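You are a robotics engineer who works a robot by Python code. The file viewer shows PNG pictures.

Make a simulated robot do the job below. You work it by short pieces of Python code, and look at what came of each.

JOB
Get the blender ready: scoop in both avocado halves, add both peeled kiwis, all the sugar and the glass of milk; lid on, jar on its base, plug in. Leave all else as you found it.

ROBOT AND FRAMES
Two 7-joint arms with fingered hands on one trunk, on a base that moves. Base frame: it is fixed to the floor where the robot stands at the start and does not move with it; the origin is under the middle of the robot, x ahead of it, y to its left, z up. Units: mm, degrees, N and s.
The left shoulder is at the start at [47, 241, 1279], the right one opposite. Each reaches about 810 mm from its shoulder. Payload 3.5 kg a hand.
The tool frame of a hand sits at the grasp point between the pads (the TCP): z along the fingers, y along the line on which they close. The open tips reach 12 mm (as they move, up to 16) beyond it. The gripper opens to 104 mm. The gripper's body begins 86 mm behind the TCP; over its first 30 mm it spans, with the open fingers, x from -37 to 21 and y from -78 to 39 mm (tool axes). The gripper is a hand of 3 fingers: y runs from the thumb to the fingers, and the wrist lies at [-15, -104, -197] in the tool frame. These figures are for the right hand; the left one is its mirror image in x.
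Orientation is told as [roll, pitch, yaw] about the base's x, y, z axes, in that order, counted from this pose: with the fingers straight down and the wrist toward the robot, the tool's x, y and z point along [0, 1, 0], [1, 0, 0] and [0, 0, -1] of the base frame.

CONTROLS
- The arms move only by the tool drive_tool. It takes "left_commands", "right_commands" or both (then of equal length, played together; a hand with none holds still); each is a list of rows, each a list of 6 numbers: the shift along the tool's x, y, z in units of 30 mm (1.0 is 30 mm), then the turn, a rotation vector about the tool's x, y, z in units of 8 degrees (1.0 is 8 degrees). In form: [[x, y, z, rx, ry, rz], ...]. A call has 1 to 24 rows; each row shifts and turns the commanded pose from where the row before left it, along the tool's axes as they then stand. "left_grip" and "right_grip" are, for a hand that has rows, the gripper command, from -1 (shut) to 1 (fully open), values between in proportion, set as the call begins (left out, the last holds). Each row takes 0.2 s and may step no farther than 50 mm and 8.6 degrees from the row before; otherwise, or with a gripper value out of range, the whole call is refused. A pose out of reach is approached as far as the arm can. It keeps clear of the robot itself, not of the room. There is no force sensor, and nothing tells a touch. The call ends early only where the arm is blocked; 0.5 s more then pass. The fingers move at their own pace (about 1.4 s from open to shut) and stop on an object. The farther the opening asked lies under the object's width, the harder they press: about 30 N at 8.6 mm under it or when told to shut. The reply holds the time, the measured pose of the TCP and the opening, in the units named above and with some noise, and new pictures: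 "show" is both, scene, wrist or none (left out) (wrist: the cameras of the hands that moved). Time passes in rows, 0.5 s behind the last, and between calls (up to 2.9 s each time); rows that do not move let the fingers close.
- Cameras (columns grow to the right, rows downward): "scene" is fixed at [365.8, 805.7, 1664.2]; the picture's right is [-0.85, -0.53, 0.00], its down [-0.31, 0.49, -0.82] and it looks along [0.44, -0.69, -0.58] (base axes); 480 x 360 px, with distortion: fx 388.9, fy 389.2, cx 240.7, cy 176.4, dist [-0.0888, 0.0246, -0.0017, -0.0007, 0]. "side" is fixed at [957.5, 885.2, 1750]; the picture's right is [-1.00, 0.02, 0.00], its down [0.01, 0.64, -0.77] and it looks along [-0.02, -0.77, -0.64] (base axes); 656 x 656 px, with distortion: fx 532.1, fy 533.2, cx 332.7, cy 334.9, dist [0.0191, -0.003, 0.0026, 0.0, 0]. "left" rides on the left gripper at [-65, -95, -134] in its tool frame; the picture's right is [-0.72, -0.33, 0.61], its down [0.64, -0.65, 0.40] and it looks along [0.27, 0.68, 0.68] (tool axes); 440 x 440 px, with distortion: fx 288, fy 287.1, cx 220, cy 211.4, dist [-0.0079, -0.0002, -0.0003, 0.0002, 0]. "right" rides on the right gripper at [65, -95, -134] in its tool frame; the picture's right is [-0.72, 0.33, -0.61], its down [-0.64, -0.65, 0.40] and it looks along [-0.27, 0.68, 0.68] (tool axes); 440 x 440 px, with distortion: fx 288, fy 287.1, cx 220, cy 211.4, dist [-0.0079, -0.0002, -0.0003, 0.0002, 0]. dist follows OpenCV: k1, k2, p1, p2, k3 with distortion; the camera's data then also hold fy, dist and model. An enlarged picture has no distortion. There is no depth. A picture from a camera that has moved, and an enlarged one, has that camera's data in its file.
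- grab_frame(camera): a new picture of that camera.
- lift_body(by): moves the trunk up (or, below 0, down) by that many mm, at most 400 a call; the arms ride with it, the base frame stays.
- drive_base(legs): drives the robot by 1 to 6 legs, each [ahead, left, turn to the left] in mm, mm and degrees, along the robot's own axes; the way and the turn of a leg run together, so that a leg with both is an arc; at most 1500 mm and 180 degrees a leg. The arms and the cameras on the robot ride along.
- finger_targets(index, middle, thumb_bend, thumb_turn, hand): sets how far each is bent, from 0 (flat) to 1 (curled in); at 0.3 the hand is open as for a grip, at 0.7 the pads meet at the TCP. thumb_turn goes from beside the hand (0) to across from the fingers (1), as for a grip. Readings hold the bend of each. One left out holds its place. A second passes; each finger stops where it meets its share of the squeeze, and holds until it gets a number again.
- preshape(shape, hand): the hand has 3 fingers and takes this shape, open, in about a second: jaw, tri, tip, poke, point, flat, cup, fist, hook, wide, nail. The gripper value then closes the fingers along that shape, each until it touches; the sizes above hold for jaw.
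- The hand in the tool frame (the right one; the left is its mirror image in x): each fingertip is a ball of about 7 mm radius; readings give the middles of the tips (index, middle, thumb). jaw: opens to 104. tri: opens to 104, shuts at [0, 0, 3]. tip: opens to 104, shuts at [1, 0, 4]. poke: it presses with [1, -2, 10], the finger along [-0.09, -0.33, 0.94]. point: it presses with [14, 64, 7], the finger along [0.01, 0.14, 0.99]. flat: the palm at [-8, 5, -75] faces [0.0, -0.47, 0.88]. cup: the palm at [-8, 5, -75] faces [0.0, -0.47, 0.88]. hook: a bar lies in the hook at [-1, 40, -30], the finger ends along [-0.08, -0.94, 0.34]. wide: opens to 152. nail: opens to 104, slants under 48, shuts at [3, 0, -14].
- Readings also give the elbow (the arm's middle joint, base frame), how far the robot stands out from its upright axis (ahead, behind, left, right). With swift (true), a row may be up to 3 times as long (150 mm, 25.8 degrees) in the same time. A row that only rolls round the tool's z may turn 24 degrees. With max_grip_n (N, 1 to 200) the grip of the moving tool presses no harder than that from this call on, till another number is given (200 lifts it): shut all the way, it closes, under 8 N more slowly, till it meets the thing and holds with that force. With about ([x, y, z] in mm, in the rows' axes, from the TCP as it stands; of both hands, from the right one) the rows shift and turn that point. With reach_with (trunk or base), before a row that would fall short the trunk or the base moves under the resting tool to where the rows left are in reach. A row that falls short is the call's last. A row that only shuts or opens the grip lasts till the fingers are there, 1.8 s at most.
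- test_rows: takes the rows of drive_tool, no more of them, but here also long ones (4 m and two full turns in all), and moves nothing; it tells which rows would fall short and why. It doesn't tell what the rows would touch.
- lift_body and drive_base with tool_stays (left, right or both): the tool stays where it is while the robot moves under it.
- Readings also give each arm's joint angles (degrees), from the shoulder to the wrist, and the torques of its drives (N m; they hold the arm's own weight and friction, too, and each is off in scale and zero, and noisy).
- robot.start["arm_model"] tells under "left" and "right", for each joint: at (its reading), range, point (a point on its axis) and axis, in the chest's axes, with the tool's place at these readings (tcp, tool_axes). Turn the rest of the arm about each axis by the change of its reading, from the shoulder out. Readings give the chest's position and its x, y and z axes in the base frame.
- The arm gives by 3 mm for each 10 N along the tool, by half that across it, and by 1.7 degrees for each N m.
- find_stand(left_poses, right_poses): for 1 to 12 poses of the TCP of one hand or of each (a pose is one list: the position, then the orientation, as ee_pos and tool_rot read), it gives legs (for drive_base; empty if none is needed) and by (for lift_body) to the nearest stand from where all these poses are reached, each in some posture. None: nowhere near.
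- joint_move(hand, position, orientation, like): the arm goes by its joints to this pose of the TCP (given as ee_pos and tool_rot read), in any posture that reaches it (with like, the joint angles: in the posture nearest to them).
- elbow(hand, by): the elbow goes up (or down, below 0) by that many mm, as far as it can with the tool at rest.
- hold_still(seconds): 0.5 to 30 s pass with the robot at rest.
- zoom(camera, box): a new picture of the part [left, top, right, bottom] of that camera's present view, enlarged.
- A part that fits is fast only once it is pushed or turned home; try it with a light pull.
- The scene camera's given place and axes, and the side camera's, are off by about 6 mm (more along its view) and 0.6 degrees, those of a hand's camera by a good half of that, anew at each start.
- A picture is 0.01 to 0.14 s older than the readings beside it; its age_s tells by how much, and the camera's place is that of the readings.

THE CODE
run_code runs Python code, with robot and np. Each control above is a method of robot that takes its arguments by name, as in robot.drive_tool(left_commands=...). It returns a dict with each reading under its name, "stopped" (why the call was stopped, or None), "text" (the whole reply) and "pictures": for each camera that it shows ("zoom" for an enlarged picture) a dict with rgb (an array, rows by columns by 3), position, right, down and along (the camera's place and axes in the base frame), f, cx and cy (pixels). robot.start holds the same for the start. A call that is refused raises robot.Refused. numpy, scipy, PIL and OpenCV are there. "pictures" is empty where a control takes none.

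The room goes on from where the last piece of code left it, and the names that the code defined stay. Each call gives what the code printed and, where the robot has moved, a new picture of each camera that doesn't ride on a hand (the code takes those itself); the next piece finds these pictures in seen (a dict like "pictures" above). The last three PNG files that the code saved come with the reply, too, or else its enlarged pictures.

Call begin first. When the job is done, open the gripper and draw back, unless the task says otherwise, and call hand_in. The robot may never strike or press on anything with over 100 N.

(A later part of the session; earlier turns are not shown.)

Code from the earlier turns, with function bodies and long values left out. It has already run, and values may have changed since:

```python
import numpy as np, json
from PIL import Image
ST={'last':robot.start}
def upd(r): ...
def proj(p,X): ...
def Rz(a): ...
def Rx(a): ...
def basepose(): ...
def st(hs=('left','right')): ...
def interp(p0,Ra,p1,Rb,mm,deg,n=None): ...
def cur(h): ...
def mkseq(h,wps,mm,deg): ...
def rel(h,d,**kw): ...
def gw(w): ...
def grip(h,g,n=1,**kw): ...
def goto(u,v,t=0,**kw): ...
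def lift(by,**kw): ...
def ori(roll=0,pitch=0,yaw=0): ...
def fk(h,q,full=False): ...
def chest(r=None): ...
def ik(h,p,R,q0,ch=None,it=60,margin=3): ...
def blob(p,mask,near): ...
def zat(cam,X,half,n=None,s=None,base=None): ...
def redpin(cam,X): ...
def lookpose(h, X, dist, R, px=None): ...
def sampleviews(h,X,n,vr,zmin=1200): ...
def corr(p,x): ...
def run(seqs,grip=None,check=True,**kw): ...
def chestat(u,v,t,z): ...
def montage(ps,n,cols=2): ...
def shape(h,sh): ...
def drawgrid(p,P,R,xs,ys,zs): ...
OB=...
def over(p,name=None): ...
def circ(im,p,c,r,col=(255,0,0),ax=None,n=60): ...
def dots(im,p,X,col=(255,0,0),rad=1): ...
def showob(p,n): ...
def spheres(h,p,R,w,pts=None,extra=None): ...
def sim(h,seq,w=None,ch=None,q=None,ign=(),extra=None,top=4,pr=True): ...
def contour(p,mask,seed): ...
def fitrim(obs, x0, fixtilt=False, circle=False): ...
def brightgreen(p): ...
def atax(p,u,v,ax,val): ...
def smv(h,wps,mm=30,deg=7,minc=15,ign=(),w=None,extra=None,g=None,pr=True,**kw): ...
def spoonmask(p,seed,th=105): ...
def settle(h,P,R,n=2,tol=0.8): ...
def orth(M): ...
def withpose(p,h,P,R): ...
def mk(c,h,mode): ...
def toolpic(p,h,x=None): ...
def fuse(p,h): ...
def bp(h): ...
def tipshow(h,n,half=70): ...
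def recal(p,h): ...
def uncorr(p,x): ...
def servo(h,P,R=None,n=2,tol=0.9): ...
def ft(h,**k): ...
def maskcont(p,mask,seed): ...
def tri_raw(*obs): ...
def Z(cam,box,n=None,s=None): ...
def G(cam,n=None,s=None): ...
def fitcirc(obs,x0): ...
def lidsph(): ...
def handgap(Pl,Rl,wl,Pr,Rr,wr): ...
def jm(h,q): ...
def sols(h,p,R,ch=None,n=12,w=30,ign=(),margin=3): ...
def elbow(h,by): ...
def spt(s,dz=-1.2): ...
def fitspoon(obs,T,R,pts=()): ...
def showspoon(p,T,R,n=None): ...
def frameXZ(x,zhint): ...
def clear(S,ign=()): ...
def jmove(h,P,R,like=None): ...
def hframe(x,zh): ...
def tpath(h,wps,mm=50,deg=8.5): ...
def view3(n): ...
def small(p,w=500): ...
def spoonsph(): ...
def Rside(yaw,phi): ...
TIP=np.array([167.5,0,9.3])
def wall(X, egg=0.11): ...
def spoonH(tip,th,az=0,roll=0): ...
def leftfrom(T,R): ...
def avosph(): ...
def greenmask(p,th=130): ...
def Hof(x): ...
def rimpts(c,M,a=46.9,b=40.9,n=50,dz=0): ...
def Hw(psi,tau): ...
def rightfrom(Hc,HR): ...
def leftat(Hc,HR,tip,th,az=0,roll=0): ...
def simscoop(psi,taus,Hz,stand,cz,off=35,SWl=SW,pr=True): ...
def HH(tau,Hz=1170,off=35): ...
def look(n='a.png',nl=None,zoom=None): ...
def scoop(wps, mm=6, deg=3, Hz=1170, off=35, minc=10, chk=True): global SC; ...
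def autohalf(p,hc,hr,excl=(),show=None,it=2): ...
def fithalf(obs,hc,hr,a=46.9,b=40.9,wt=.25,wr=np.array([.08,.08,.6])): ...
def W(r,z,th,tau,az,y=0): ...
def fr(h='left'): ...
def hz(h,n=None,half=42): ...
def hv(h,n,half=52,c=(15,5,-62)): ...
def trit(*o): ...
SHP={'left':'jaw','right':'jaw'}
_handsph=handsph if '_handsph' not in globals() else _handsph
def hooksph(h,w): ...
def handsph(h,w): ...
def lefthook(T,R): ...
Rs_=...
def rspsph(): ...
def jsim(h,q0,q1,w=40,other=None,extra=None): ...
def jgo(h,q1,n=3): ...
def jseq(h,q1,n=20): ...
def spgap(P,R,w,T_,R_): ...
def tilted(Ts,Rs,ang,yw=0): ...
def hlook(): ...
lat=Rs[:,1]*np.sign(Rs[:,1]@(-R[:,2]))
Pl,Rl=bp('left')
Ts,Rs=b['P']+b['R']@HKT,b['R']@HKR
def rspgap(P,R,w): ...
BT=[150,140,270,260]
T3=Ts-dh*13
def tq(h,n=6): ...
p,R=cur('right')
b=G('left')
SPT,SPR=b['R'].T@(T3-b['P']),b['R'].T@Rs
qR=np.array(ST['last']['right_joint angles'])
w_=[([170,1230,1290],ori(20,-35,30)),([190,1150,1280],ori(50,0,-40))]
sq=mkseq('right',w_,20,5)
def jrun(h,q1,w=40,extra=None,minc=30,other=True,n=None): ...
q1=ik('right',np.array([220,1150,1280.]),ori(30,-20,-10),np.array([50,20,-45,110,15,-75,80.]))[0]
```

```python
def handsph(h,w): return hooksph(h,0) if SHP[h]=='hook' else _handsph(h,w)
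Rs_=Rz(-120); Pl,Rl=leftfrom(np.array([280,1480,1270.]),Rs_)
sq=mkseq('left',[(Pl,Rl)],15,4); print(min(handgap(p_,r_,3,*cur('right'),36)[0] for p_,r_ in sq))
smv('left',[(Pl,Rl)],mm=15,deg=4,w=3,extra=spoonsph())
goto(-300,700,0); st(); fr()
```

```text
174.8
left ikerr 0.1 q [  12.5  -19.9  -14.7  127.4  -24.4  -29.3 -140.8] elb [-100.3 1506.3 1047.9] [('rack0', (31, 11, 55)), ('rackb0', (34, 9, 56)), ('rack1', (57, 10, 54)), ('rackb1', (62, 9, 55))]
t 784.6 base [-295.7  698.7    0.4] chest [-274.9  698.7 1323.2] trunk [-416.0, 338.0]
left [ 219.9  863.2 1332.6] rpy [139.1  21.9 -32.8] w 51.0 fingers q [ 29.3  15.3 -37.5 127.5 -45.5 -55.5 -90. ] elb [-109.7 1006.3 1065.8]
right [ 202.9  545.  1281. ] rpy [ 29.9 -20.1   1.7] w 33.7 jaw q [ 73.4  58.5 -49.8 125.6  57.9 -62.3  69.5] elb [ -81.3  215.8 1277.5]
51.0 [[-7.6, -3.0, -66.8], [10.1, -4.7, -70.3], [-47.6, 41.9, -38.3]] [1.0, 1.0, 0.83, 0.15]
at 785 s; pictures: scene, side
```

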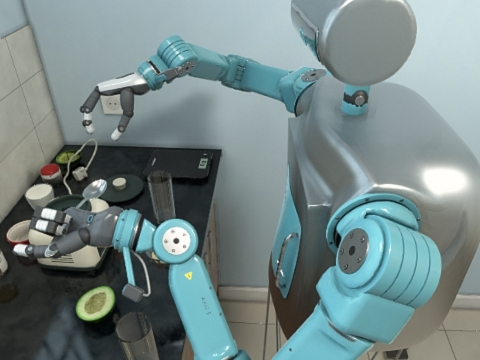

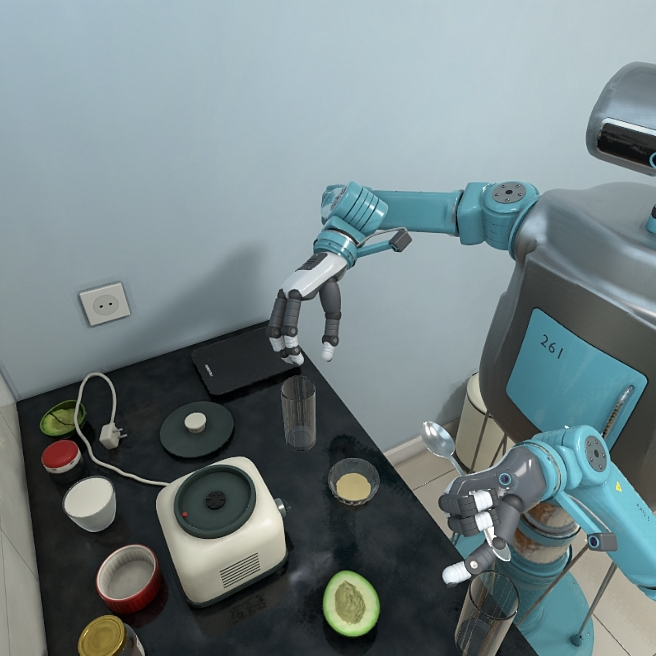

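```python
def driveok(u,v,t,n=12):
    b=basepose(); cp,cR=chest(); S=[]
    for h in('left','right'):
        q=np.array(ST['last'][h+'_joint angles']); p,R,pts,_=fk(h,q,True); ex=EXTRA.get(h); S.append(spheres(h,cp+cR@p,cR@R,ST['last'][h+'_gripper_width'],cp+pts@cR.T,ex() if ex else None))
    S=np.vstack(S); o=np.array([b[0],b[1],0]); m=(999,'')
    for k in np.linspace(0,2,2*n+1):
        c=o+(np.array([u,v,0])-o)*min(k,1); Q=Rz((t-b[2])*max(0,k-1)); S2=np.c_[c+(S[:,:3]-o)@Q.T,S[:,3]]
        m=min(m,sorted((round(x[0]),kk) for kk,x in clear(S2).items())[0])
    return m
EXTRA={'left':spoonsph}
def drive(u,v,t,minc=25):
    m=driveok(u,v,t); print('drive clearance',m)
    if m[0]<minc: raise RuntimeError('drive')
    goto(u,v,t)
za=Z('side',[405,410,545,600],'a.png'); zb=Z('scene',[10,165,130,285],'b.png'); zc=Z('left',BT,'c.png')
```

```text
at 785 s; pictures: a.png, b.png, c.png
```

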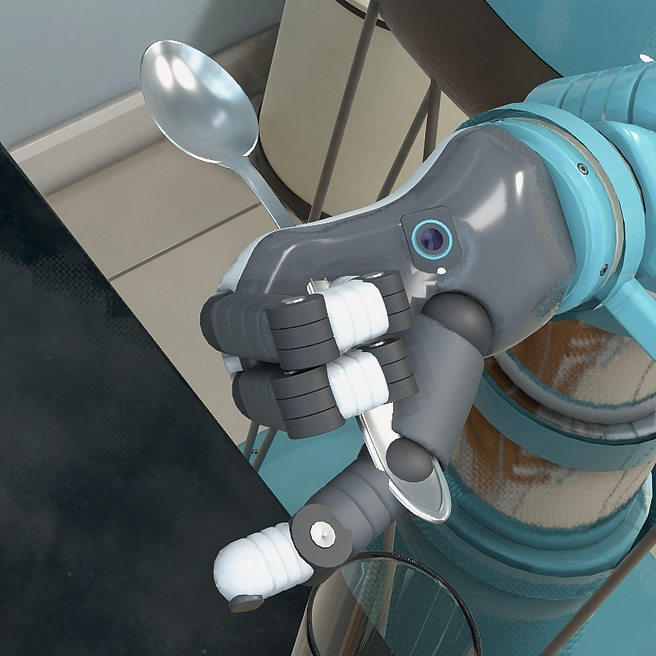

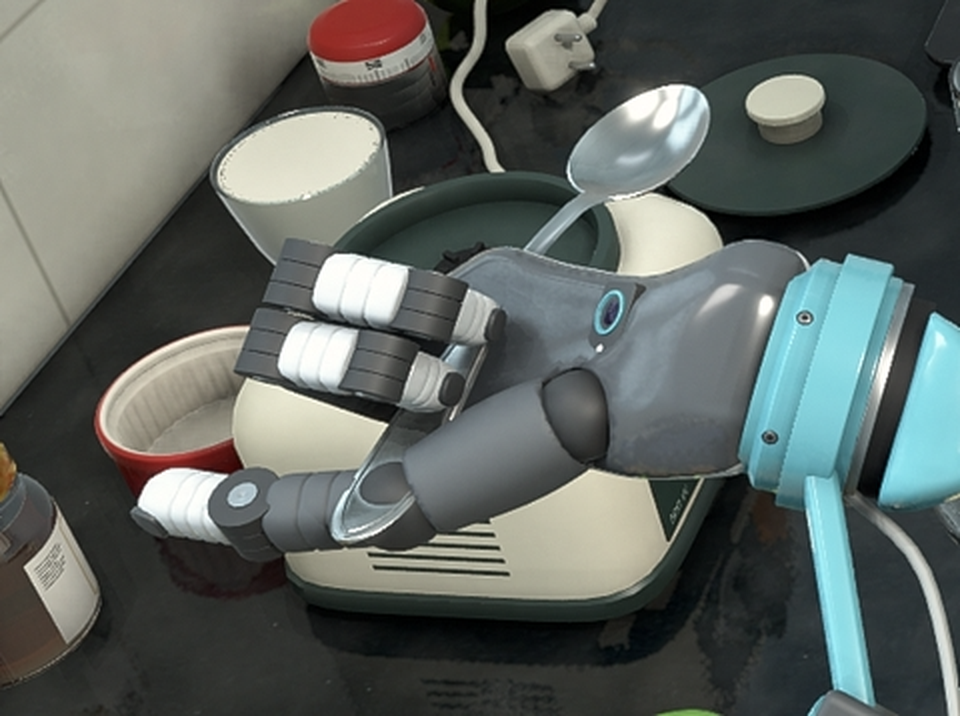

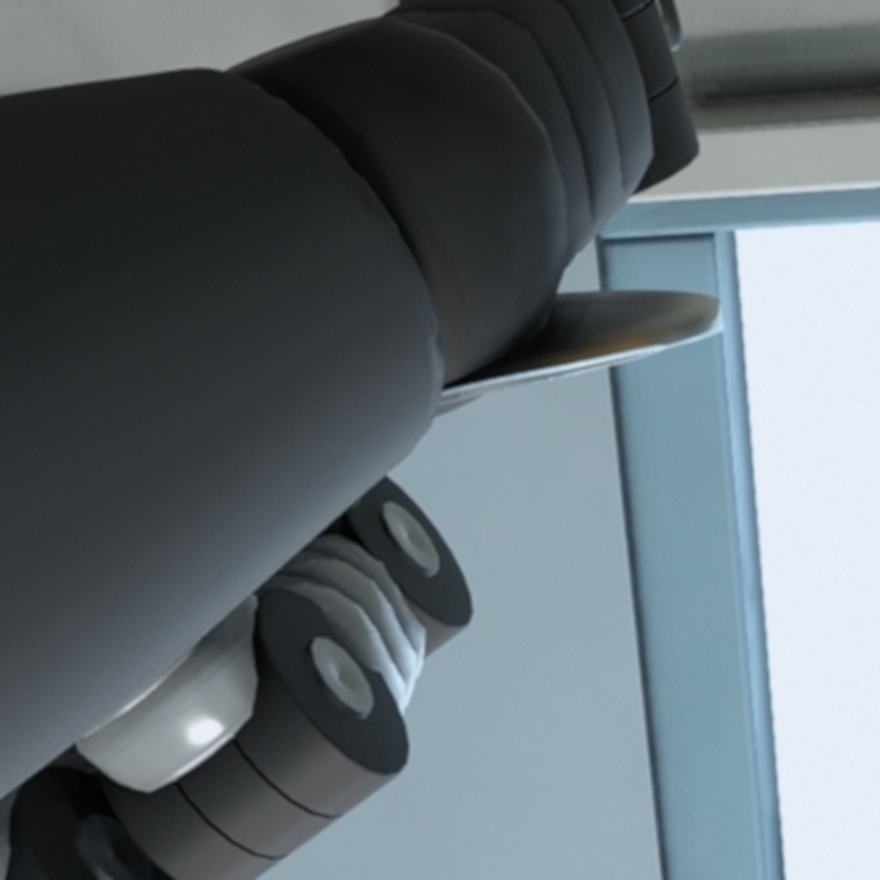

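```python
b=G('left'); Ts,Rs=b['P']+b['R']@SPT,b['R']@SPR
zr=zat('right',Ts+Rs@spt(120),70,'b.png')
if zr is None: G('right','b.png')
Pa=np.array([(140,75),(148,47),(175,41),(215,62),(245,100),(259,135),(215,163),(180,150),(152,112),(238,175),(278,226),(256,168),(296,222),(362,425),(385,470),(410,508),(440,523),(451,505),(445,470)],float)
Pc=np.array([(570,293),(650,291),(660,349),(560,378),(460,400)],float)
T2,R2,e=fitspoon([(za,Pa),(zc,Pc)],Ts,Rs,pts=[(zc,0,722,318)]); print(e,b['R'].T@(T2-b['P']),b['R'].T@(T2+R2@TIP-b['P']),SPT,SPT+SPR@TIP)
showspoon(za,T2,R2,'a.png')
if zr is not None: showspoon(zr,T2,R2,'b.png')
showspoon(zb,T2,R2,'c.png');
```

```text
out of view -175.83530333102897 155.86121759085847
0.5303813233304504 [-48.1 -11.2 -55.2] [  93.2   37.2 -131.7] [-48.4  -6.1 -50.9] [  90.4   28.7 -138.5]
at 785 s; pictures: b.png, a.png, c.png
```

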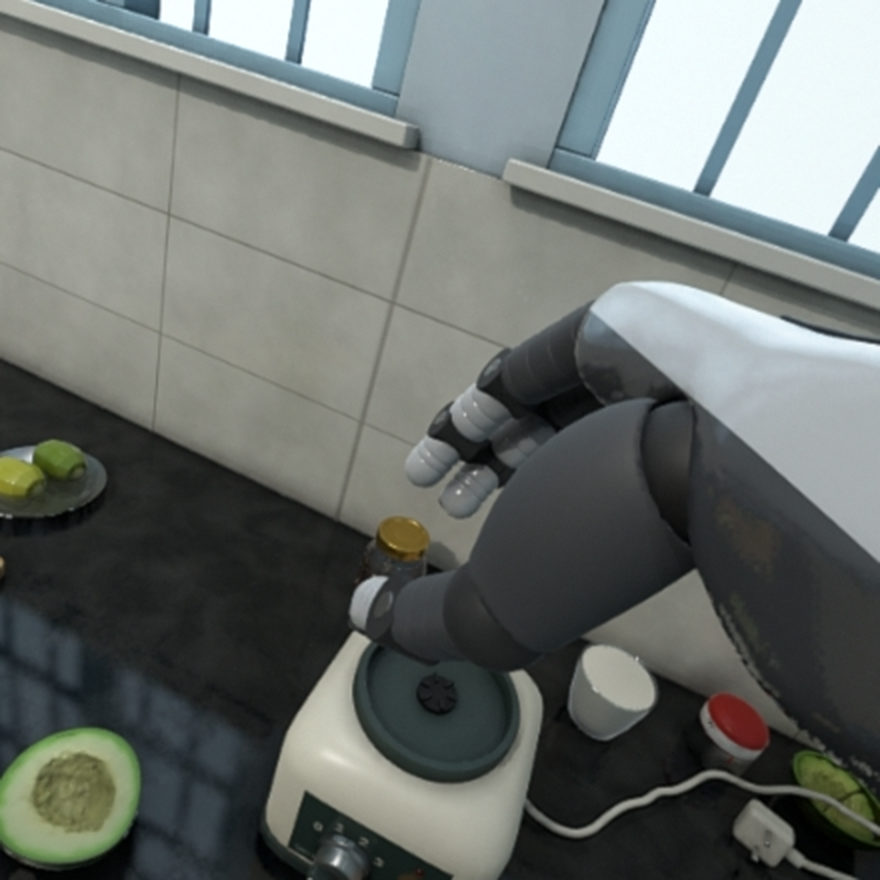

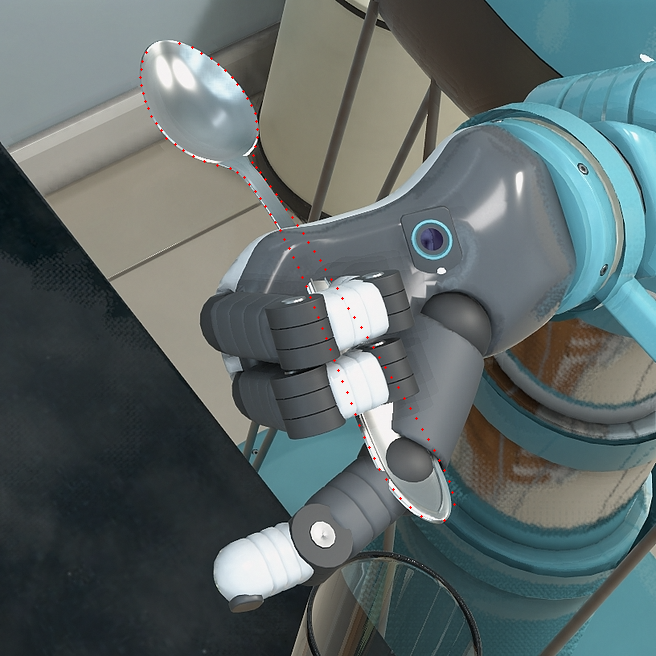

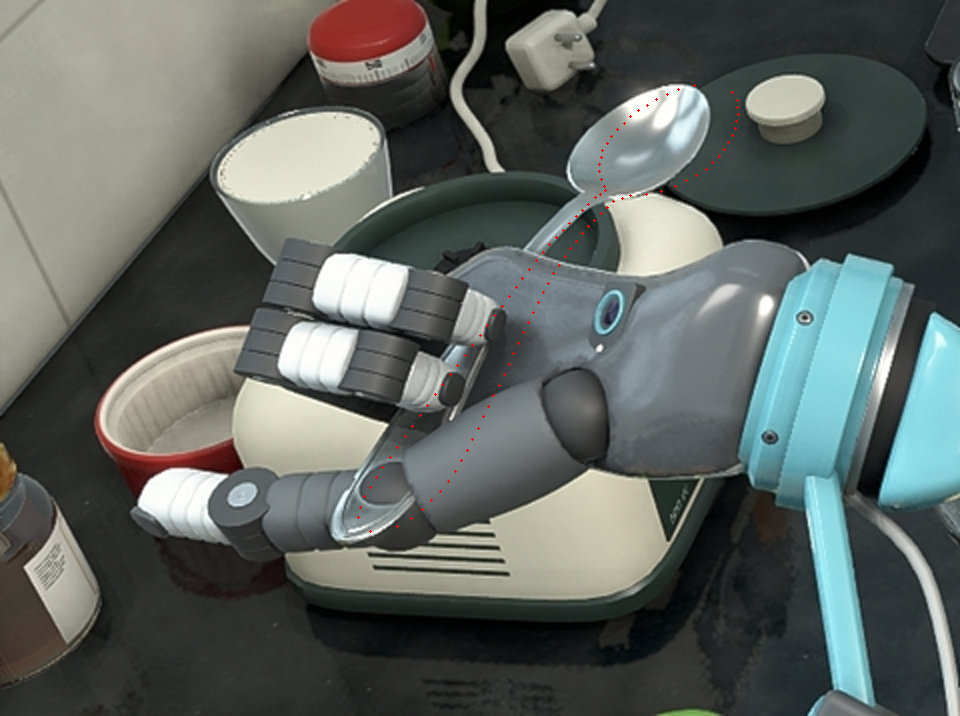

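```python
SPT,SPR=b['R'].T@(T2-b['P']),b['R'].T@R2
zs=zat('side',[239,712,935],50); zr=zat('right',[239,712,935],60)
obs=[(p,contour(p,brightgreen(p),proj(p,[239+33,712,936]))) for p in(zs,zr)]
x,e=fitrim(obs,[239,712,935,-115,46.9,40.9,.11,0,0]); print(np.round(x,2).tolist(),e); hc,hr=Hof(x); print(hc,np.degrees(np.arctan2(hr[1,0],hr[0,0])))
ims=[]
for p in(zs,zr):
    im=over(p); dots(im,p,rimpts(hc,hr)); dots(im,p,hc+np.outer(np.linspace(-45,45,10),hr[:,0]),(255,0,255),2); ims.append(small(im,656))
Image.fromarray(np.hstack(ims)).save('a.png')
```

```text
[244.55, 713.57, 936.64, -106.24, 46.77, 40.68, 0.11, -0.12, -1.01] 0.8639153725882048
[244.5 713.6 936.6] 73.76384046737817
at 785 s; pictures: a.png
```

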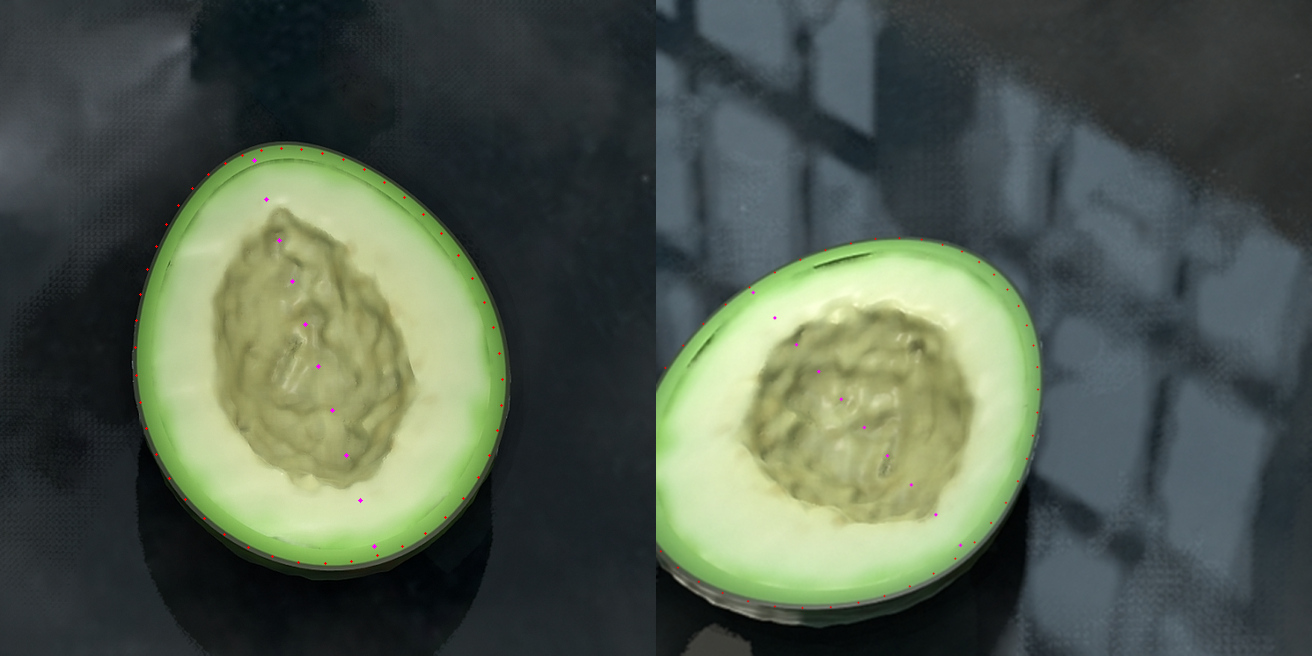

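```python
def prof(r0):  # tip path along the skin: (r,z,theta)
    return [(r0,8,-20),(r0,-3,-20),(r0-3,-12,-12),(r0-8,-19,0),(r0-16,-25,15),(r0-28,-28.5,30),(r0-42,-29,45),(r0-55,-26,58)]
def evalcfg(Hc,psi,az,stand,cz,phi=35,tau=0,pr=False):
    HR=Hw(psi,tau); Rr=HR@Rside(0,phi); Pr=Hc+HR@[2,0,-6]; ch=chestat(*stand,cz)
    Ls=[leftat(Hc,HR,Rz(az)@[r,0,z],th,az) for r,z,th in prof(39)]
    gaps=[handgap(*l,0,Pr,Rr,76)[0] for l in Ls]
    cl=[sorted((round(v[0]),k) for k,v in clear(spheres('left',*l,0),('avo1',)).items())[0] for l in Ls]
    sl=sols('left',*Ls[3],ch,n=5,ign=('avo1',)); sr=sols('right',Pr,Rr,ch,n=4,ign=('avo1',))
    if not sl or not sr: return None
    out=[]
    for s_ in sl[:2]:
        e1,b1,qa=sim('left',Ls[3::-1],ch=ch,q=s_[2],ign=('avo1',),pr=False); e2,b2,qb=sim('left',Ls[3:],ch=ch,q=s_[2],ign=('avo1',),pr=False)
        out.append((round(max(e1,e2)),min(b1[0][1][0],b2[0][1][0]),round(min(jm('left',qa),jm('left',qb))),qa.round(),qb.round()))
    return gaps,min(cl),sr[0][:3],out[0]
Hc=np.array([243,713.5,936.])
for psi,az in((74,0),(74,-35),(74,-60),(55,-35),(55,-60),(55,0)):
    print(psi,az,evalcfg(Hc,psi,az,(-285,700,0),1300))
```

```text
74 0 ([41.5, 37.6, 43.0, 48.0, 49.0, 45.0, 38.8, 32.3], (-65, 'glassA'), (7, 38, array([  66.9,   26.4, -106.4,   91.6,  -15.2,  -39. ,  165.1])), (0, -65, 25, array([  64.,   22., -102.,   86.,  117.,   45.,   56.]), array([ 49.,  16., -93.,  61.,  97.,  67., 147.])))
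74 -35 ([43.4, 33.7, 35.4, 42.8, 42.7, 37.0, 27.0, 17.4], (-29, 'counter'), (7, 38, array([  66.9,   26.4, -106.4,   91.6,  -15.2,  -39. ,  165.1])), (128, -29, 3, array([  79.,   19., -125.,   71.,   67.,   49.,  121.]), array([  61.,   26., -102.,   61.,   78.,   54.,  169.])))
74 -60 None
55 -35 ([43.4, 33.7, 35.4, 42.8, 42.7, 37.0, 27.0, 17.4], (-29, 'counter'), (17, 59, array([ 50.9,  20.9, -88.3,  93.6, -15.9, -61.9, 154.6])), (45, -45, 3, array([  39.,   -7.,   -1.,   51.,  -90.,   86., -169.]), array([  44.,   -5.,   -8.,   25.,  -54.,   74., -120.])))
55 -60 None
55 0 ([41.5, 37.6, 43.0, 48.0, 49.0, 45.0, 38.8, 32.3], (-57, 'glassA'), (17, 59, array([ 50.9,  20.9, -88.3,  93.6, -15.9, -61.9, 154.6])), (0, -64, 38, array([  52.,   26.,  -80.,   80., -125.,  -20.,  -76.]), array([  48.,   15.,  -86.,   49., -112.,  -55.,   -5.])))
at 785 s; pictures: none, as the robot has not moved
```

```python
for psi,az,tau,stand,cz in [(80,0,20,(-280,1130,0),1380),(80,-30,20,(-280,1130,0),1380),(80,-30,20,(-280,1130,-10),1380),(90,-35,10,(-280,1150,0),1380),(100,-45,10,(-270,1170,0),1380),(100,-60,10,(-270,1170,0),1380),(90,0,10,(-280,1150,0),1380)]:
    Hc=np.array([299,1172,1175.])-Rz(psi)@[25,0,0]
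    print(psi,az,tau,stand,evalcfg(Hc,psi,az,stand,cz,tau=tau))
```

```text
80 0 20 (-280, 1130, 0) ([41.5, 37.6, 43.0, 48.0, 49.0, 45.0, 38.8, 32.3], (42, 'jar'), (14, 130, array([  57.2,   14.6,  -51.7,   91.2, -150. ,   70.5, -102. ])), (0, 42, 28, array([ 76.,  28., -94.,  93., 136.,  45.,  63.]), array([ 52.,  19., -75.,  78., 115.,  61., 137.])))
80 -30 20 (-280, 1130, 0) ([43.7, 34.1, 36.6, 44.9, 45.0, 39.4, 29.7, 20.6], (6, 'jhandle'), (14, 130, array([  57.2,   14.6,  -51.7,   91.2, -150. ,   70.5, -102. ])), (123, 6, 3, array([  86.,   27., -112.,   78.,   82.,   46.,  126.]), array([ 58.,  29., -84.,  69.,  96.,  49., 169.])))
80 -30 20 (-280, 1130, -10) ([43.7, 34.1, 36.6, 44.9, 45.0, 39.4, 29.7, 20.6], (6, 'jhandle'), (18, 161, array([  62.8,    2.6,  -57.8,   77.9, -146.3,   64. , -106.7])), (65, 6, 3, array([  85.,   44., -110.,   91.,   86.,   46.,  116.]), array([ 52.,  39., -76.,  78.,  93.,  52., 169.])))
90 -35 10 (-280, 1150, 0) ([43.4, 33.7, 35.4, 42.8, 42.7, 37.0, 27.0, 17.4], (24, 'jhandle'), (41, 195, array([  74.2,   30.3,  -79.3,   88.1, -123.2,   37.4,  -99.1])), (6, 24, 3, array([  85.,   25., -106.,   82.,   92.,   33.,  105.]), array([ 63.,  19., -87.,  64.,  90.,  48., 169.])))
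100 -45 10 (-270, 1170, 0) ([42.3, 33.5, 33.6, 38.5, 38.2, 32.7, 22.8, 12.3], (19, 'jhandle'), (39, 156, array([  61.5,   27.9,  -56.8,   82.9, -109. ,   47.6, -133.4])), (1, 19, 3, array([  84.,   23., -105.,   82.,   95.,   34.,   99.]), array([ 63.,  16., -90.,  61.,  90.,  51., 169.])))
100 -60 10 (-270, 1170, 0) ([39.8, 31.5, 29.7, 30.9, 31.1, 26.8, 18.5, 9.1], (4, 'jhandle'), (39, 156, array([  61.5,   27.9,  -56.8,   82.9, -109. ,   47.6, -133.4])), (0, 4, 16, array([  44.,    4.,  -28.,   72.,  -65.,   43., -153.]), array([  45.,   -7.,  -13.,   43.,  -37.,   46., -122.])))
90 0 10 (-280, 1150, 0) ([41.5, 37.6, 43.0, 48.0, 49.0, 45.0, 38.8, 32.3], (52, 'jar'), (41, 195, array([  74.2,   30.3,  -79.3,   88.1, -123.2,   37.4,  -99.1])), (0, 52, 6, array([  55.,   14.,  -63.,   90.,  -35.,  -42., -166.]), array([ 32.,   1., -41.,  77., -90., -44., -67.])))
at 785 s; pictures: none, as the robot has not moved
```

```python
Ca=np.array([243,713.5,936.]); av=Rz(72)@[1,0,0]; Ra=Rside(72,35); Pa=Ca+av*6+[0,0,-7.5]
Wp=[(Pa-av*20+[0,0,220],Ra),(Pa-av*20+[0,0,90],Ra),(Pa-av*8+[0,0,30],Ra),(Pa,Ra)]
for stand,cz in (((-295,760,15),1380),((-295,800,10),1380),((-295,720,25),1380),((-295,780,20),1340)):
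    print(stand,cz); ch=chestat(*stand,cz); p,R=cur('right'); b_=basepose(); Q=Rz(stand[2]-b_[2]); p2=np.array([stand[0],stand[1],0])+Q@(p-[b_[0],b_[1],0])+[0,0,cz-1323]
    sq=[]; last=(p2,Q@R)
    for w_ in Wp: sq+=interp(*last,*w_,25,6); last=w_
    sim('right',sq,w=104,ch=ch,ign=('avo1','counter'))
```

```text
(-295, 760, 15) 1380
right ikerr 0.0 q [ 14.4  35.7 -45.2  87.3 -22.5 -21.6 132.8] elb [ -86.8  401.7 1132.8] [('sugar', (21, 18, 36)), ('base', (38, 14, 12)), ('seat', (83, 13, 12)), ('glassB', (86, 15, 43))]
(-295, 800, 10) 1380
right ikerr 0.0 q [ 16.3  35.2 -44.5  83.9 -10.9 -15.4 119.7] elb [-110.5  428.5 1134.3] [('sugar', (21, 18, 36)), ('base', (38, 14, 12)), ('seat', (83, 13, 12)), ('glassA', (89, 18, 32))]
(-295, 720, 25) 1380
right ikerr 0.0 q [ 12.2  43.2 -50.4  93.5 -34.8 -33.1 154.6] elb [ -28.3  368.8 1151.4] [('sugar', (21, 19, 36)), ('base', (38, 15, 12)), ('glassB', (64, 18, 44)), ('seat', (83, 14, 12))]
(-295, 780, 20) 1340
right ikerr 0.0 q [ 13.5  52.1 -49.8 101.9 -26.5 -30.1 149.7] elb [ -46.5  375.4 1143.5] [('sugar', (21, 18, 36)), ('base', (38, 14, 12)), ('glassB', (71, 16, 44)), ('seat', (83, 13, 12))]
at 785 s; pictures: none, as the robot has not moved
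```

```python
lift(57)
rel('left',[30,130,0]); st()
drive(-295,780,13)
Ra=Rside(72,39); Wp=[(Pa-av*20+[0,0,220],Ra),(Pa-av*20+[0,0,90],Ra),(Pa-av*8+[0,0,30],Ra),(Pa,Ra)]
grip('right',1,n=1,max_grip_n=200)
smv('right',Wp[:3],mm=25,deg=6,w=104,ign=('avo1',),minc=15); st(); fr('right')
zs=zat('side',Ca,70,'a.png')
```

```text
t 787.4 base [-295.6  698.8    0.4] chest [-283.8  698.4 1378.4] trunk [-473.0, 281.0]
left [ 249.4  992.6 1389.9] rpy [139.1  21.9 -32.9] w 51.0 fingers q [ 24.7  34.1 -20.8 124.1 -30.1 -41.3 -81.4] elb [-142.3 1102.1 1149.4]
right [ 202.7  546.3 1336. ] rpy [ 29.9 -20.    1.8] w 33.7 jaw q [ 60.2  49.4 -33.7 123.7  55.4 -71.5  61.5] elb [ -70.4  240.6 1288.2]
drive clearance (178, 'side')
right ikerr 0.0 q [  9.4  34.  -32.7  95.4   4.  -27.9  97.6] elb [-118.4  413.6 1125.1] [('base', (39, 14, 12)), ('counter', (40, 16, 19)), ('sugar', (55, 16, 36)), ('seat', (83, 13, 12))]
t 798.7 base [-293.4  777.6   12.9] chest [-283.1  782.3 1379.1] trunk [-473.0, 281.0]
left [ 172.6 1185.2 1389.6] rpy [139.   21.9 -20.3] w 51.0 fingers q [ 24.6  34.1 -20.8 124.1 -30.2 -41.3 -81.3] elb [-233.1 1206.4 1152.5]
right [241.5 711.9 959. ] rpy [ 51.   -0.2 -17.7] w 97.4 jaw q [  8.9  33.5 -31.9  95.5   4.4 -27.6  96.2] elb [-121.6  415.1 1123.3]
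97.4 [[6.1, 57.6, 2.5], [-10.8, 58.0, 3.3], [-0.1, -59.0, 2.4]] [0.3, 0.3, 0.34, 0.98]
at 799 s; pictures: scene, side, a.png
```

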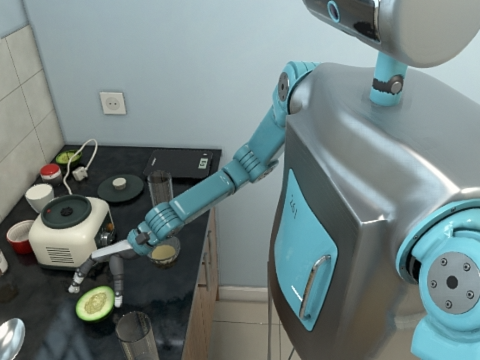

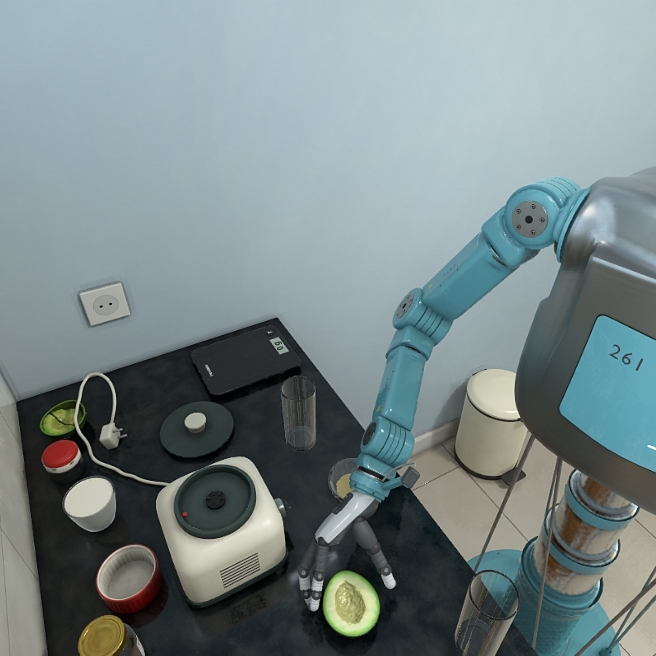

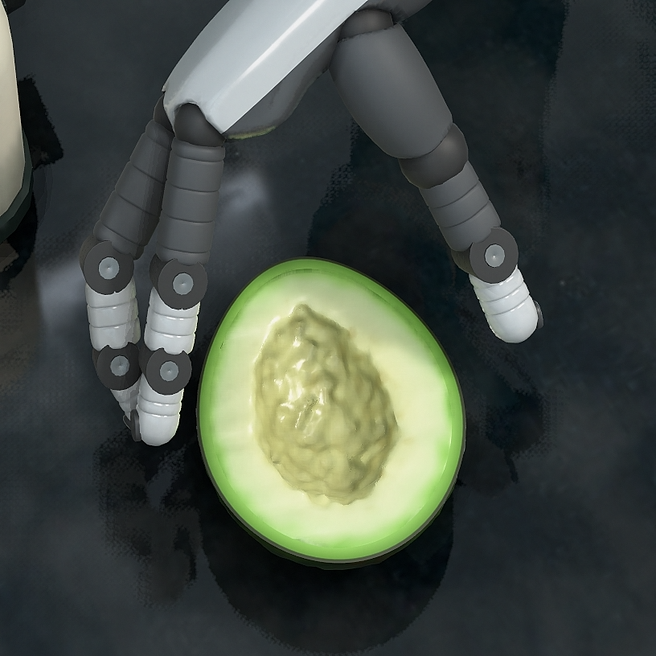

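```python
smv('right',Wp[3:],mm=8,w=104,ign=('avo1',),minc=5); servo('right',Pa)
p0=zat('side',Ca,70)
grip('right',-1,n=6,max_grip_n=13); fr('right'); p1=zat('side',Ca,70)
rel('right',[0,0,25],mm=6); upd(robot.hold_still(seconds=1)); fr('right'); p2=zat('side',Ca+[0,0,25],70)
Image.fromarray(np.hstack([over(p) for p in(p0,p1,p2)])).save('a.png')
zd=Z('right',[110,170,310,370],'b.png')
```

```text
right ikerr 0.3 q [  9.6  29.5 -32.4  88.1   2.  -23.1  95.8] elb [-120.6  434.2 1114.3] [('counter', (10, 3, 19)), ('sugar', (31, 3, 36)), ('base', (44, 0, 11)), ('glassA', (89, 3, 32))]
at [244.6 720.6 928.3] err [-0.3  1.4 -0.1]
70.2 [[5.9, 44.8, 4.0], [-10.6, 44.0, 3.5], [-0.8, -40.1, 4.2]] [0.41, 0.43, 0.45, 0.99]
68.9 [[5.6, 44.2, 3.6], [-10.6, 42.3, 4.7], [-0.8, -40.1, 4.2]] [0.41, 0.43, 0.45, 0.99]
at 808 s; pictures: scene, side, a.png, b.png
```

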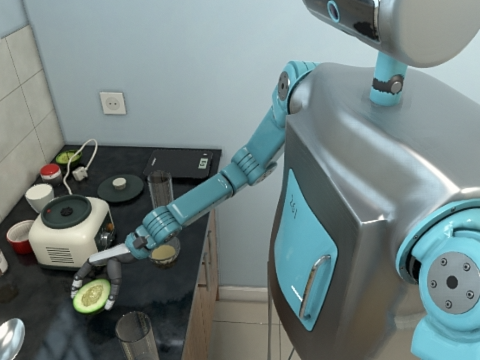

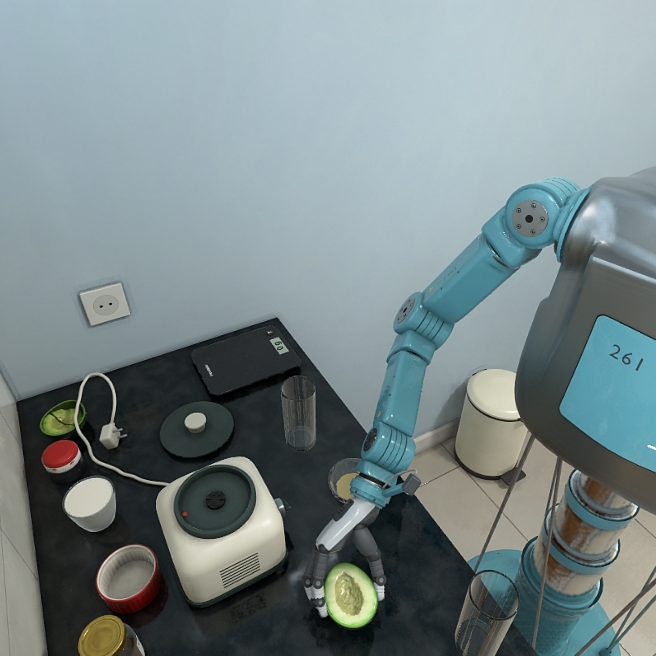

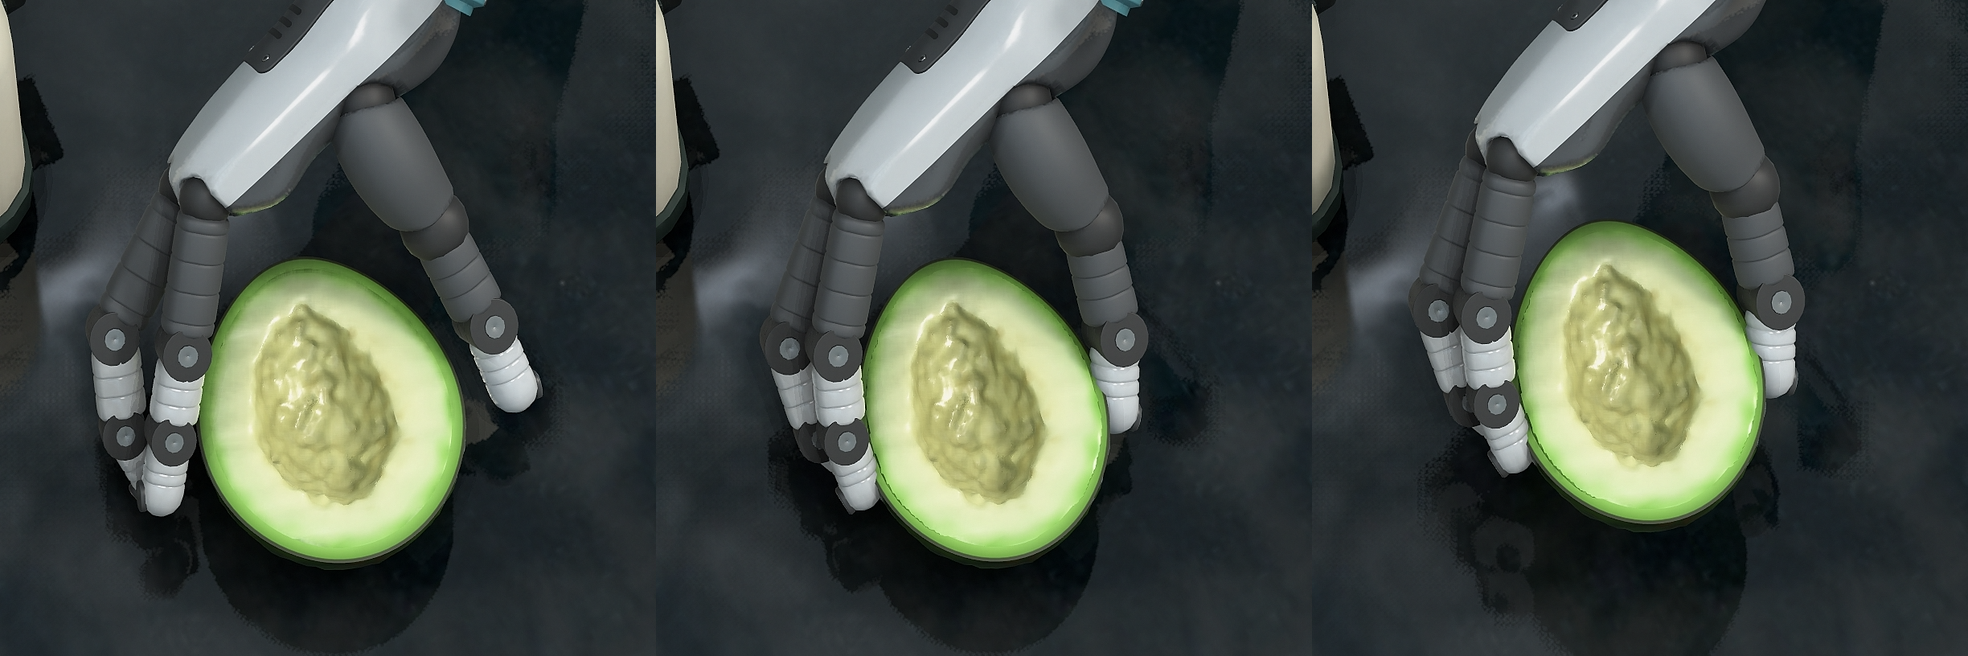

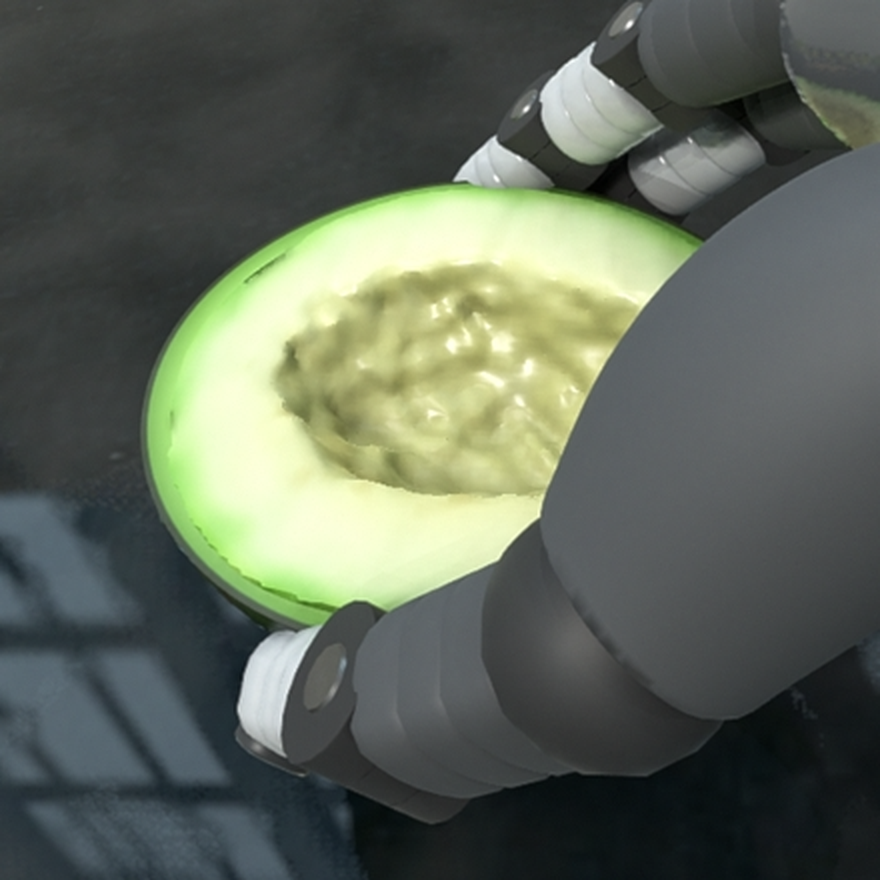

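```python
zs=zat('side',Ca+[0,0,25],50)
Ps=contour(zs,brightgreen(zs),proj(zs,Ca+av*35+[0,0,25]))
Pd=np.array([(700,243),(640,212),(560,193),(470,186),(390,197),(300,228),(225,280),(170,345),(150,420),(156,485),(190,545),(250,593),(310,620)],float)
x,e=fitrim([(zs,Ps),(zd,Pd)],[243,713,961,-108,48,38.5,.11,0,0]); print(np.round(x,2).tolist(),e); hc,hr=Hof(x); AB=(x[4],x[5])
ims=[]
for p in(zs,zd):
    im=over(p); dots(im,p,rimpts(hc,hr,*AB)); dots(im,p,hc+np.outer(np.linspace(-45,45,10),hr[:,0]),(255,0,255),2); ims.append(small(im,800))
Image.fromarray(np.hstack(ims)).save('a.png')
HT=zd['R'].T@(hc-zd['P']); HRt=zd['R'].T@hr; print(HT,HRt)
```

```text
[246.06, 714.89, 962.95, -104.63, 44.16, 37.03, 0.11, -1.19, 0.26] 0.5728109882553368
[ 3.4  2.3 -9.2] [[ 0.6 -0.   0.8]
 [-0.1 -1.   0. ]
 [ 0.8 -0.  -0.6]]
at 808 s; pictures: a.png
```

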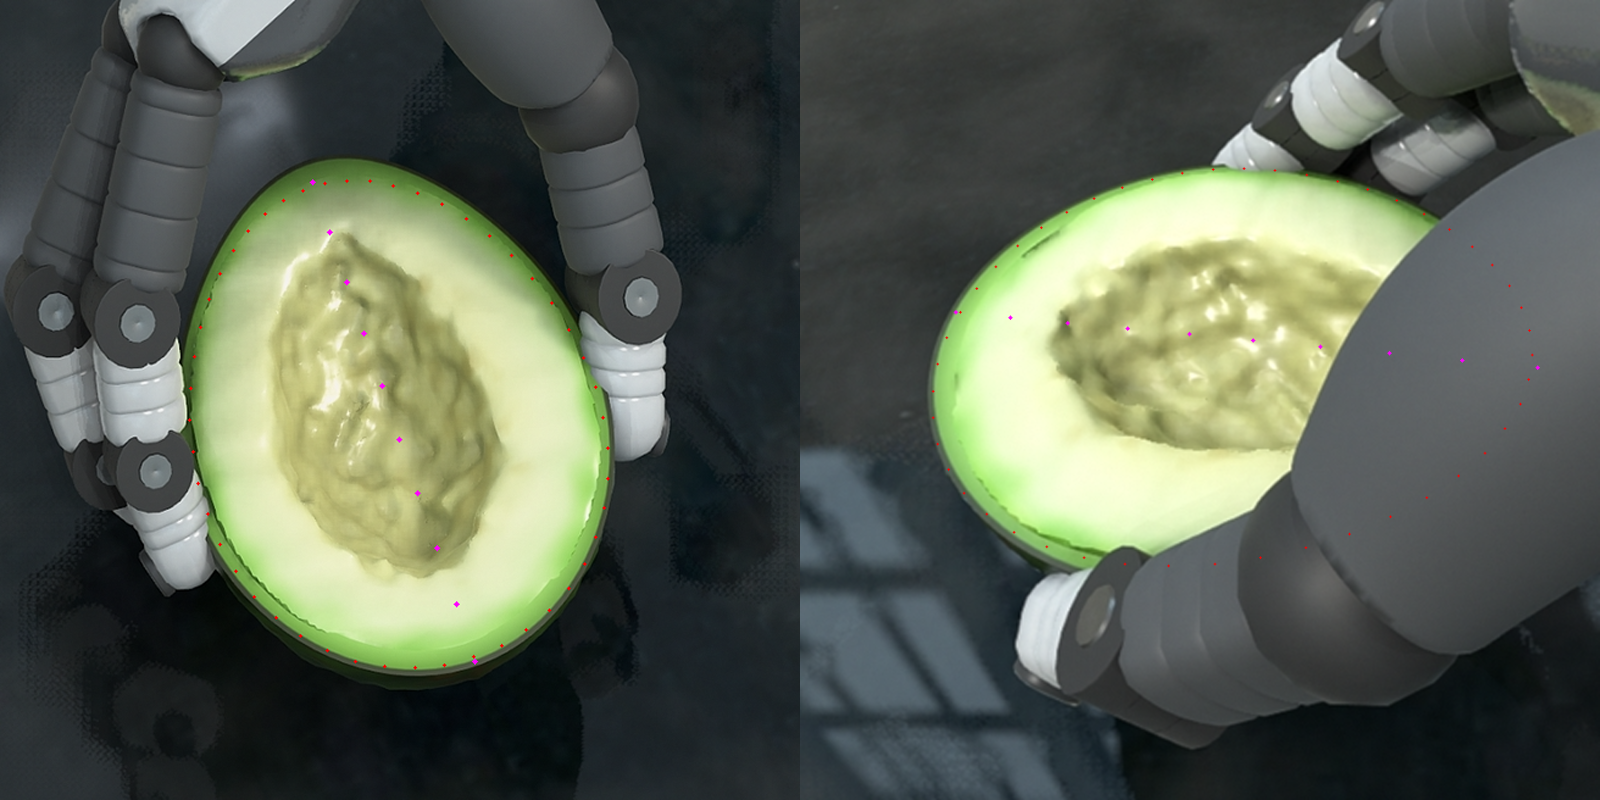

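```python
Ps=np.array([(350,162),(300,172),(250,215),(215,280),(195,360),(197,470),(220,550),(260,610),(330,655),(410,670),(490,655),(560,600),(600,520),(608,440),(590,350),(550,280),(490,220),(420,177)],float)*656/800
x,e=fitrim([(zs,Ps),(zd,Pd)],[243,713,961,-108,48,38.5,.11,0,0]); print(np.round(x,2).tolist(),e); hc,hr=Hof(x); AB=(x[4],x[5])
HT=zd['R'].T@(hc-zd['P']); HRt=zd['R'].T@hr; print(HT,HRt)
EXTRA['right']=avosph; OB.pop('avo1')
p,R=cur('right'); smv('right',[(p+[0,0,230],R)],mm=20,extra=avosph(),ign=('counter',))
Pr,Rr=rightfrom(np.array([235,790,1210.]),Hw(85,0)); smv('right',[(Pr,Rr)],mm=20,deg=4,extra=avosph())
drive(-280,1130,-3); st()
```

```text
[245.02, 713.84, 962.9, -109.79, 45.95, 37.38, 0.11, -1.23, 0.44] 0.4517964981691617
[  2.5   1.6 -10.2] [[ 0.6  0.   0.8]
 [ 0.  -1.   0. ]
 [ 0.8  0.  -0.6]]
right ikerr 0.0 q [ 27.5  44.2 -27.9 124.9  25.9 -65.   97.3] elb [ -47.5  383.5 1186.6] [('base', (48, 0, 10)), ('sugar', (72, 0, 36)), ('seat', (96, 0, 10)), ('glassA', (103, 4, 32))]
right ikerr 0.0 q [ 37.6  37.9 -34.7 118.2  36.8 -61.   85.8] elb [ -11.3  420.9 1190.6] [('glassB', (126, 3, 52)), ('glassA', (134, 3, 43)), ('base', (187, 0, 43)), ('seat', (200, 0, 13))]
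drive clearance (65, 'jar')
t 815.5 base [-279.2 1126.9   -3.3] chest [-270.  1130.5 1378.9] trunk [-473.0, 281.0]
left [ 280.4 1392.  1389.3] rpy [139.1  21.9 -36.3] w 51.0 fingers q [ 24.6  34.1 -20.8 124.1 -30.1 -41.3 -81.4] elb [-102.  1524.4 1153.6]
right [ 232.4 1002.4 1202.7] rpy [ 52.5  -0.2 -19.1] w 69.4 jaw q [ 37.7  38.  -34.7 118.2  36.9 -60.8  86. ] elb [-108.5  710.5 1190.5]
at 815 s; pictures: scene, side
```

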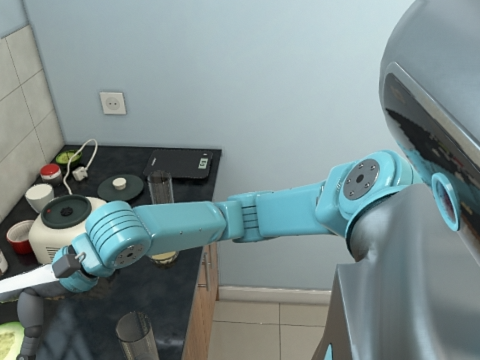

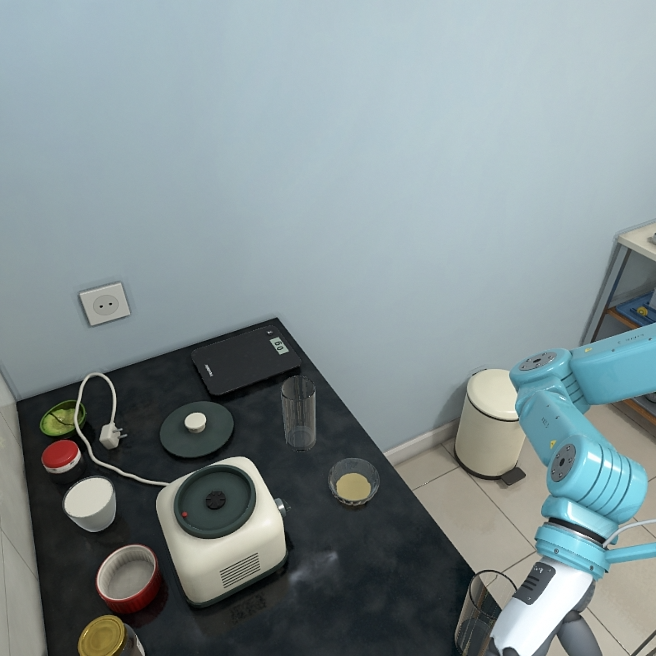

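```python
def simsweep(psi,az,taus,Hz=1175,off=25):
    Ls=[];Rs=[]
    for (r,z,th),tau in zip([(45,45,-15)]+prof(39),[taus[0]]+taus):
        HR=Hw(psi,tau); Hc=np.array([299,1172,Hz])-Rz(psi)@[off,0,0]
        Ls.append(leftat(Hc,HR,Rz(az)@[r,0,z],th,az)); Rs.append(rightfrom(Hc,HR))
    print('==',psi,az,taus[0],min(handgap(*l,0,*r,70)[0] for l,r in zip(Ls,Rs)))
    e,b,q=sim('left',mkseq('left',Ls[:2],25,6),extra=spoonsph(),top=2); sim('left',mkseq('left',Ls,25,6),extra=spoonsph(),top=2)
    sim('right',mkseq('right',Rs,25,6),extra=avosph(),top=2)
for psi,az,t0 in((85,0,25),(85,-20,25),(95,-20,25),(75,0,30),(95,0,25)):
    simsweep(psi,az,[t0]*8)
```

```text
== 85 0 25 31.4
left ikerr 0.0 q [  52.8   26.8  -63.4   95.7  -44.6  -38.7 -138. ] elb [  -4.3 1469.8 1211.8] [('jar', (72, 15, 49)), ('spout', (88, 15, 49))]
left ikerr 0.3 q [ 32.6  10.7 -44.4  80.1 -81.8 -49.4 -50.5] elb [ -63.7 1396.3 1131. ] [('jar', (36, 32, 36)), ('spout', (47, 28, 49))]
right ikerr 0.0 q [ 63.7   8.6 -55.6  80.2  37.2 -70.2  65.5] elb [   9.   852.5 1250.6] [('jar', (34, 14, 43)), ('spout', (34, 14, 43))]
== 85 -20 25 23.2
left ikerr 0.1 q [  42.8   24.3  -46.8   89.1 -112.3   -9.6  -78.8] elb [ -30.2 1463.6 1177.5] [('jar', (73, 15, 49)), ('spout', (86, 15, 49))]
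left ikerr 0.3 q [  40.8   17.   -54.    69.7 -100.5  -42.9  -14.5] elb [ -34.4 1424.7 1159.6] [('jar', (22, 32, 36)), ('jhandle', (26, 32, 37))]
right ikerr 0.0 q [ 63.7   8.6 -55.6  80.2  37.2 -70.2  65.5] elb [   9.   852.5 1250.6] [('jar', (34, 14, 43)), ('spout', (34, 14, 43))]
== 95 -20 25 23.2
left ikerr 0.0 q [  44.7   24.9  -53.1   92.3  -71.6  -22.3 -121.3] elb [ -25.5 1464.1 1182.8] [('jar', (73, 15, 49)), ('spout', (87, 15, 49))]
left ikerr 0.0 q [ 37.8  13.9 -50.7  71.7 -95.2 -48.6 -28.1] elb [ -44.1 1409.7 1147.9] [('jar', (22, 32, 36)), ('jhandle', (34, 32, 36))]
right ikerr 0.0 q [ 66.    9.4 -55.9  74.5  48.2 -64.8  51.4] elb [  13.3  848.3 1261.6] [('jar', (34, 14, 43)), ('spout', (34, 14, 43))]
== 75 0 30 31.4
left ikerr 0.0 q [  50.5   29.   -59.2   93.4  -53.3  -24.6 -122.9] elb [ -13.3 1482.  1207.4] [('jar', (68, 14, 49)), ('spout', (84, 14, 49))]
left ikerr 0.3 q [ 30.4  10.4 -38.5  79.2 -87.4 -36.1 -39.3] elb [ -71.5 1397.6 1125.9] [('jar', (31, 31, 36)), ('jhandle', (43, 31, 36))]
right ikerr 0.0 q [ 64.7   4.6 -57.3  80.9  27.8 -80.6  75.9] elb [  12.6  873.9 1254.1] [('jar', (35, 14, 43)), ('spout', (36, 6, 43))]
== 95 0 25 31.4
left ikerr 0.0 q [  51.7   22.5  -62.8   95.4  -44.9  -50.3 -143.9] elb [  -2.9 1448.5 1202.6] [('jar', (72, 16, 49)), ('spout', (88, 16, 49))]
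left ikerr 0.0 q [ 34.7   8.6 -48.9  78.2 -79.4 -62.8 -55. ] elb [ -55.7 1383.4 1135.8] [('jar', (36, 33, 36)), ('spout', (46, 29, 49))]
right ikerr 0.0 q [ 66.    9.4 -55.9  74.5  48.2 -64.8  51.4] elb [  13.3  848.3 1261.6] [('jar', (34, 14, 43)), ('spout', (34, 14, 43))]
at 815 s; pictures: none, as the robot has not moved
```

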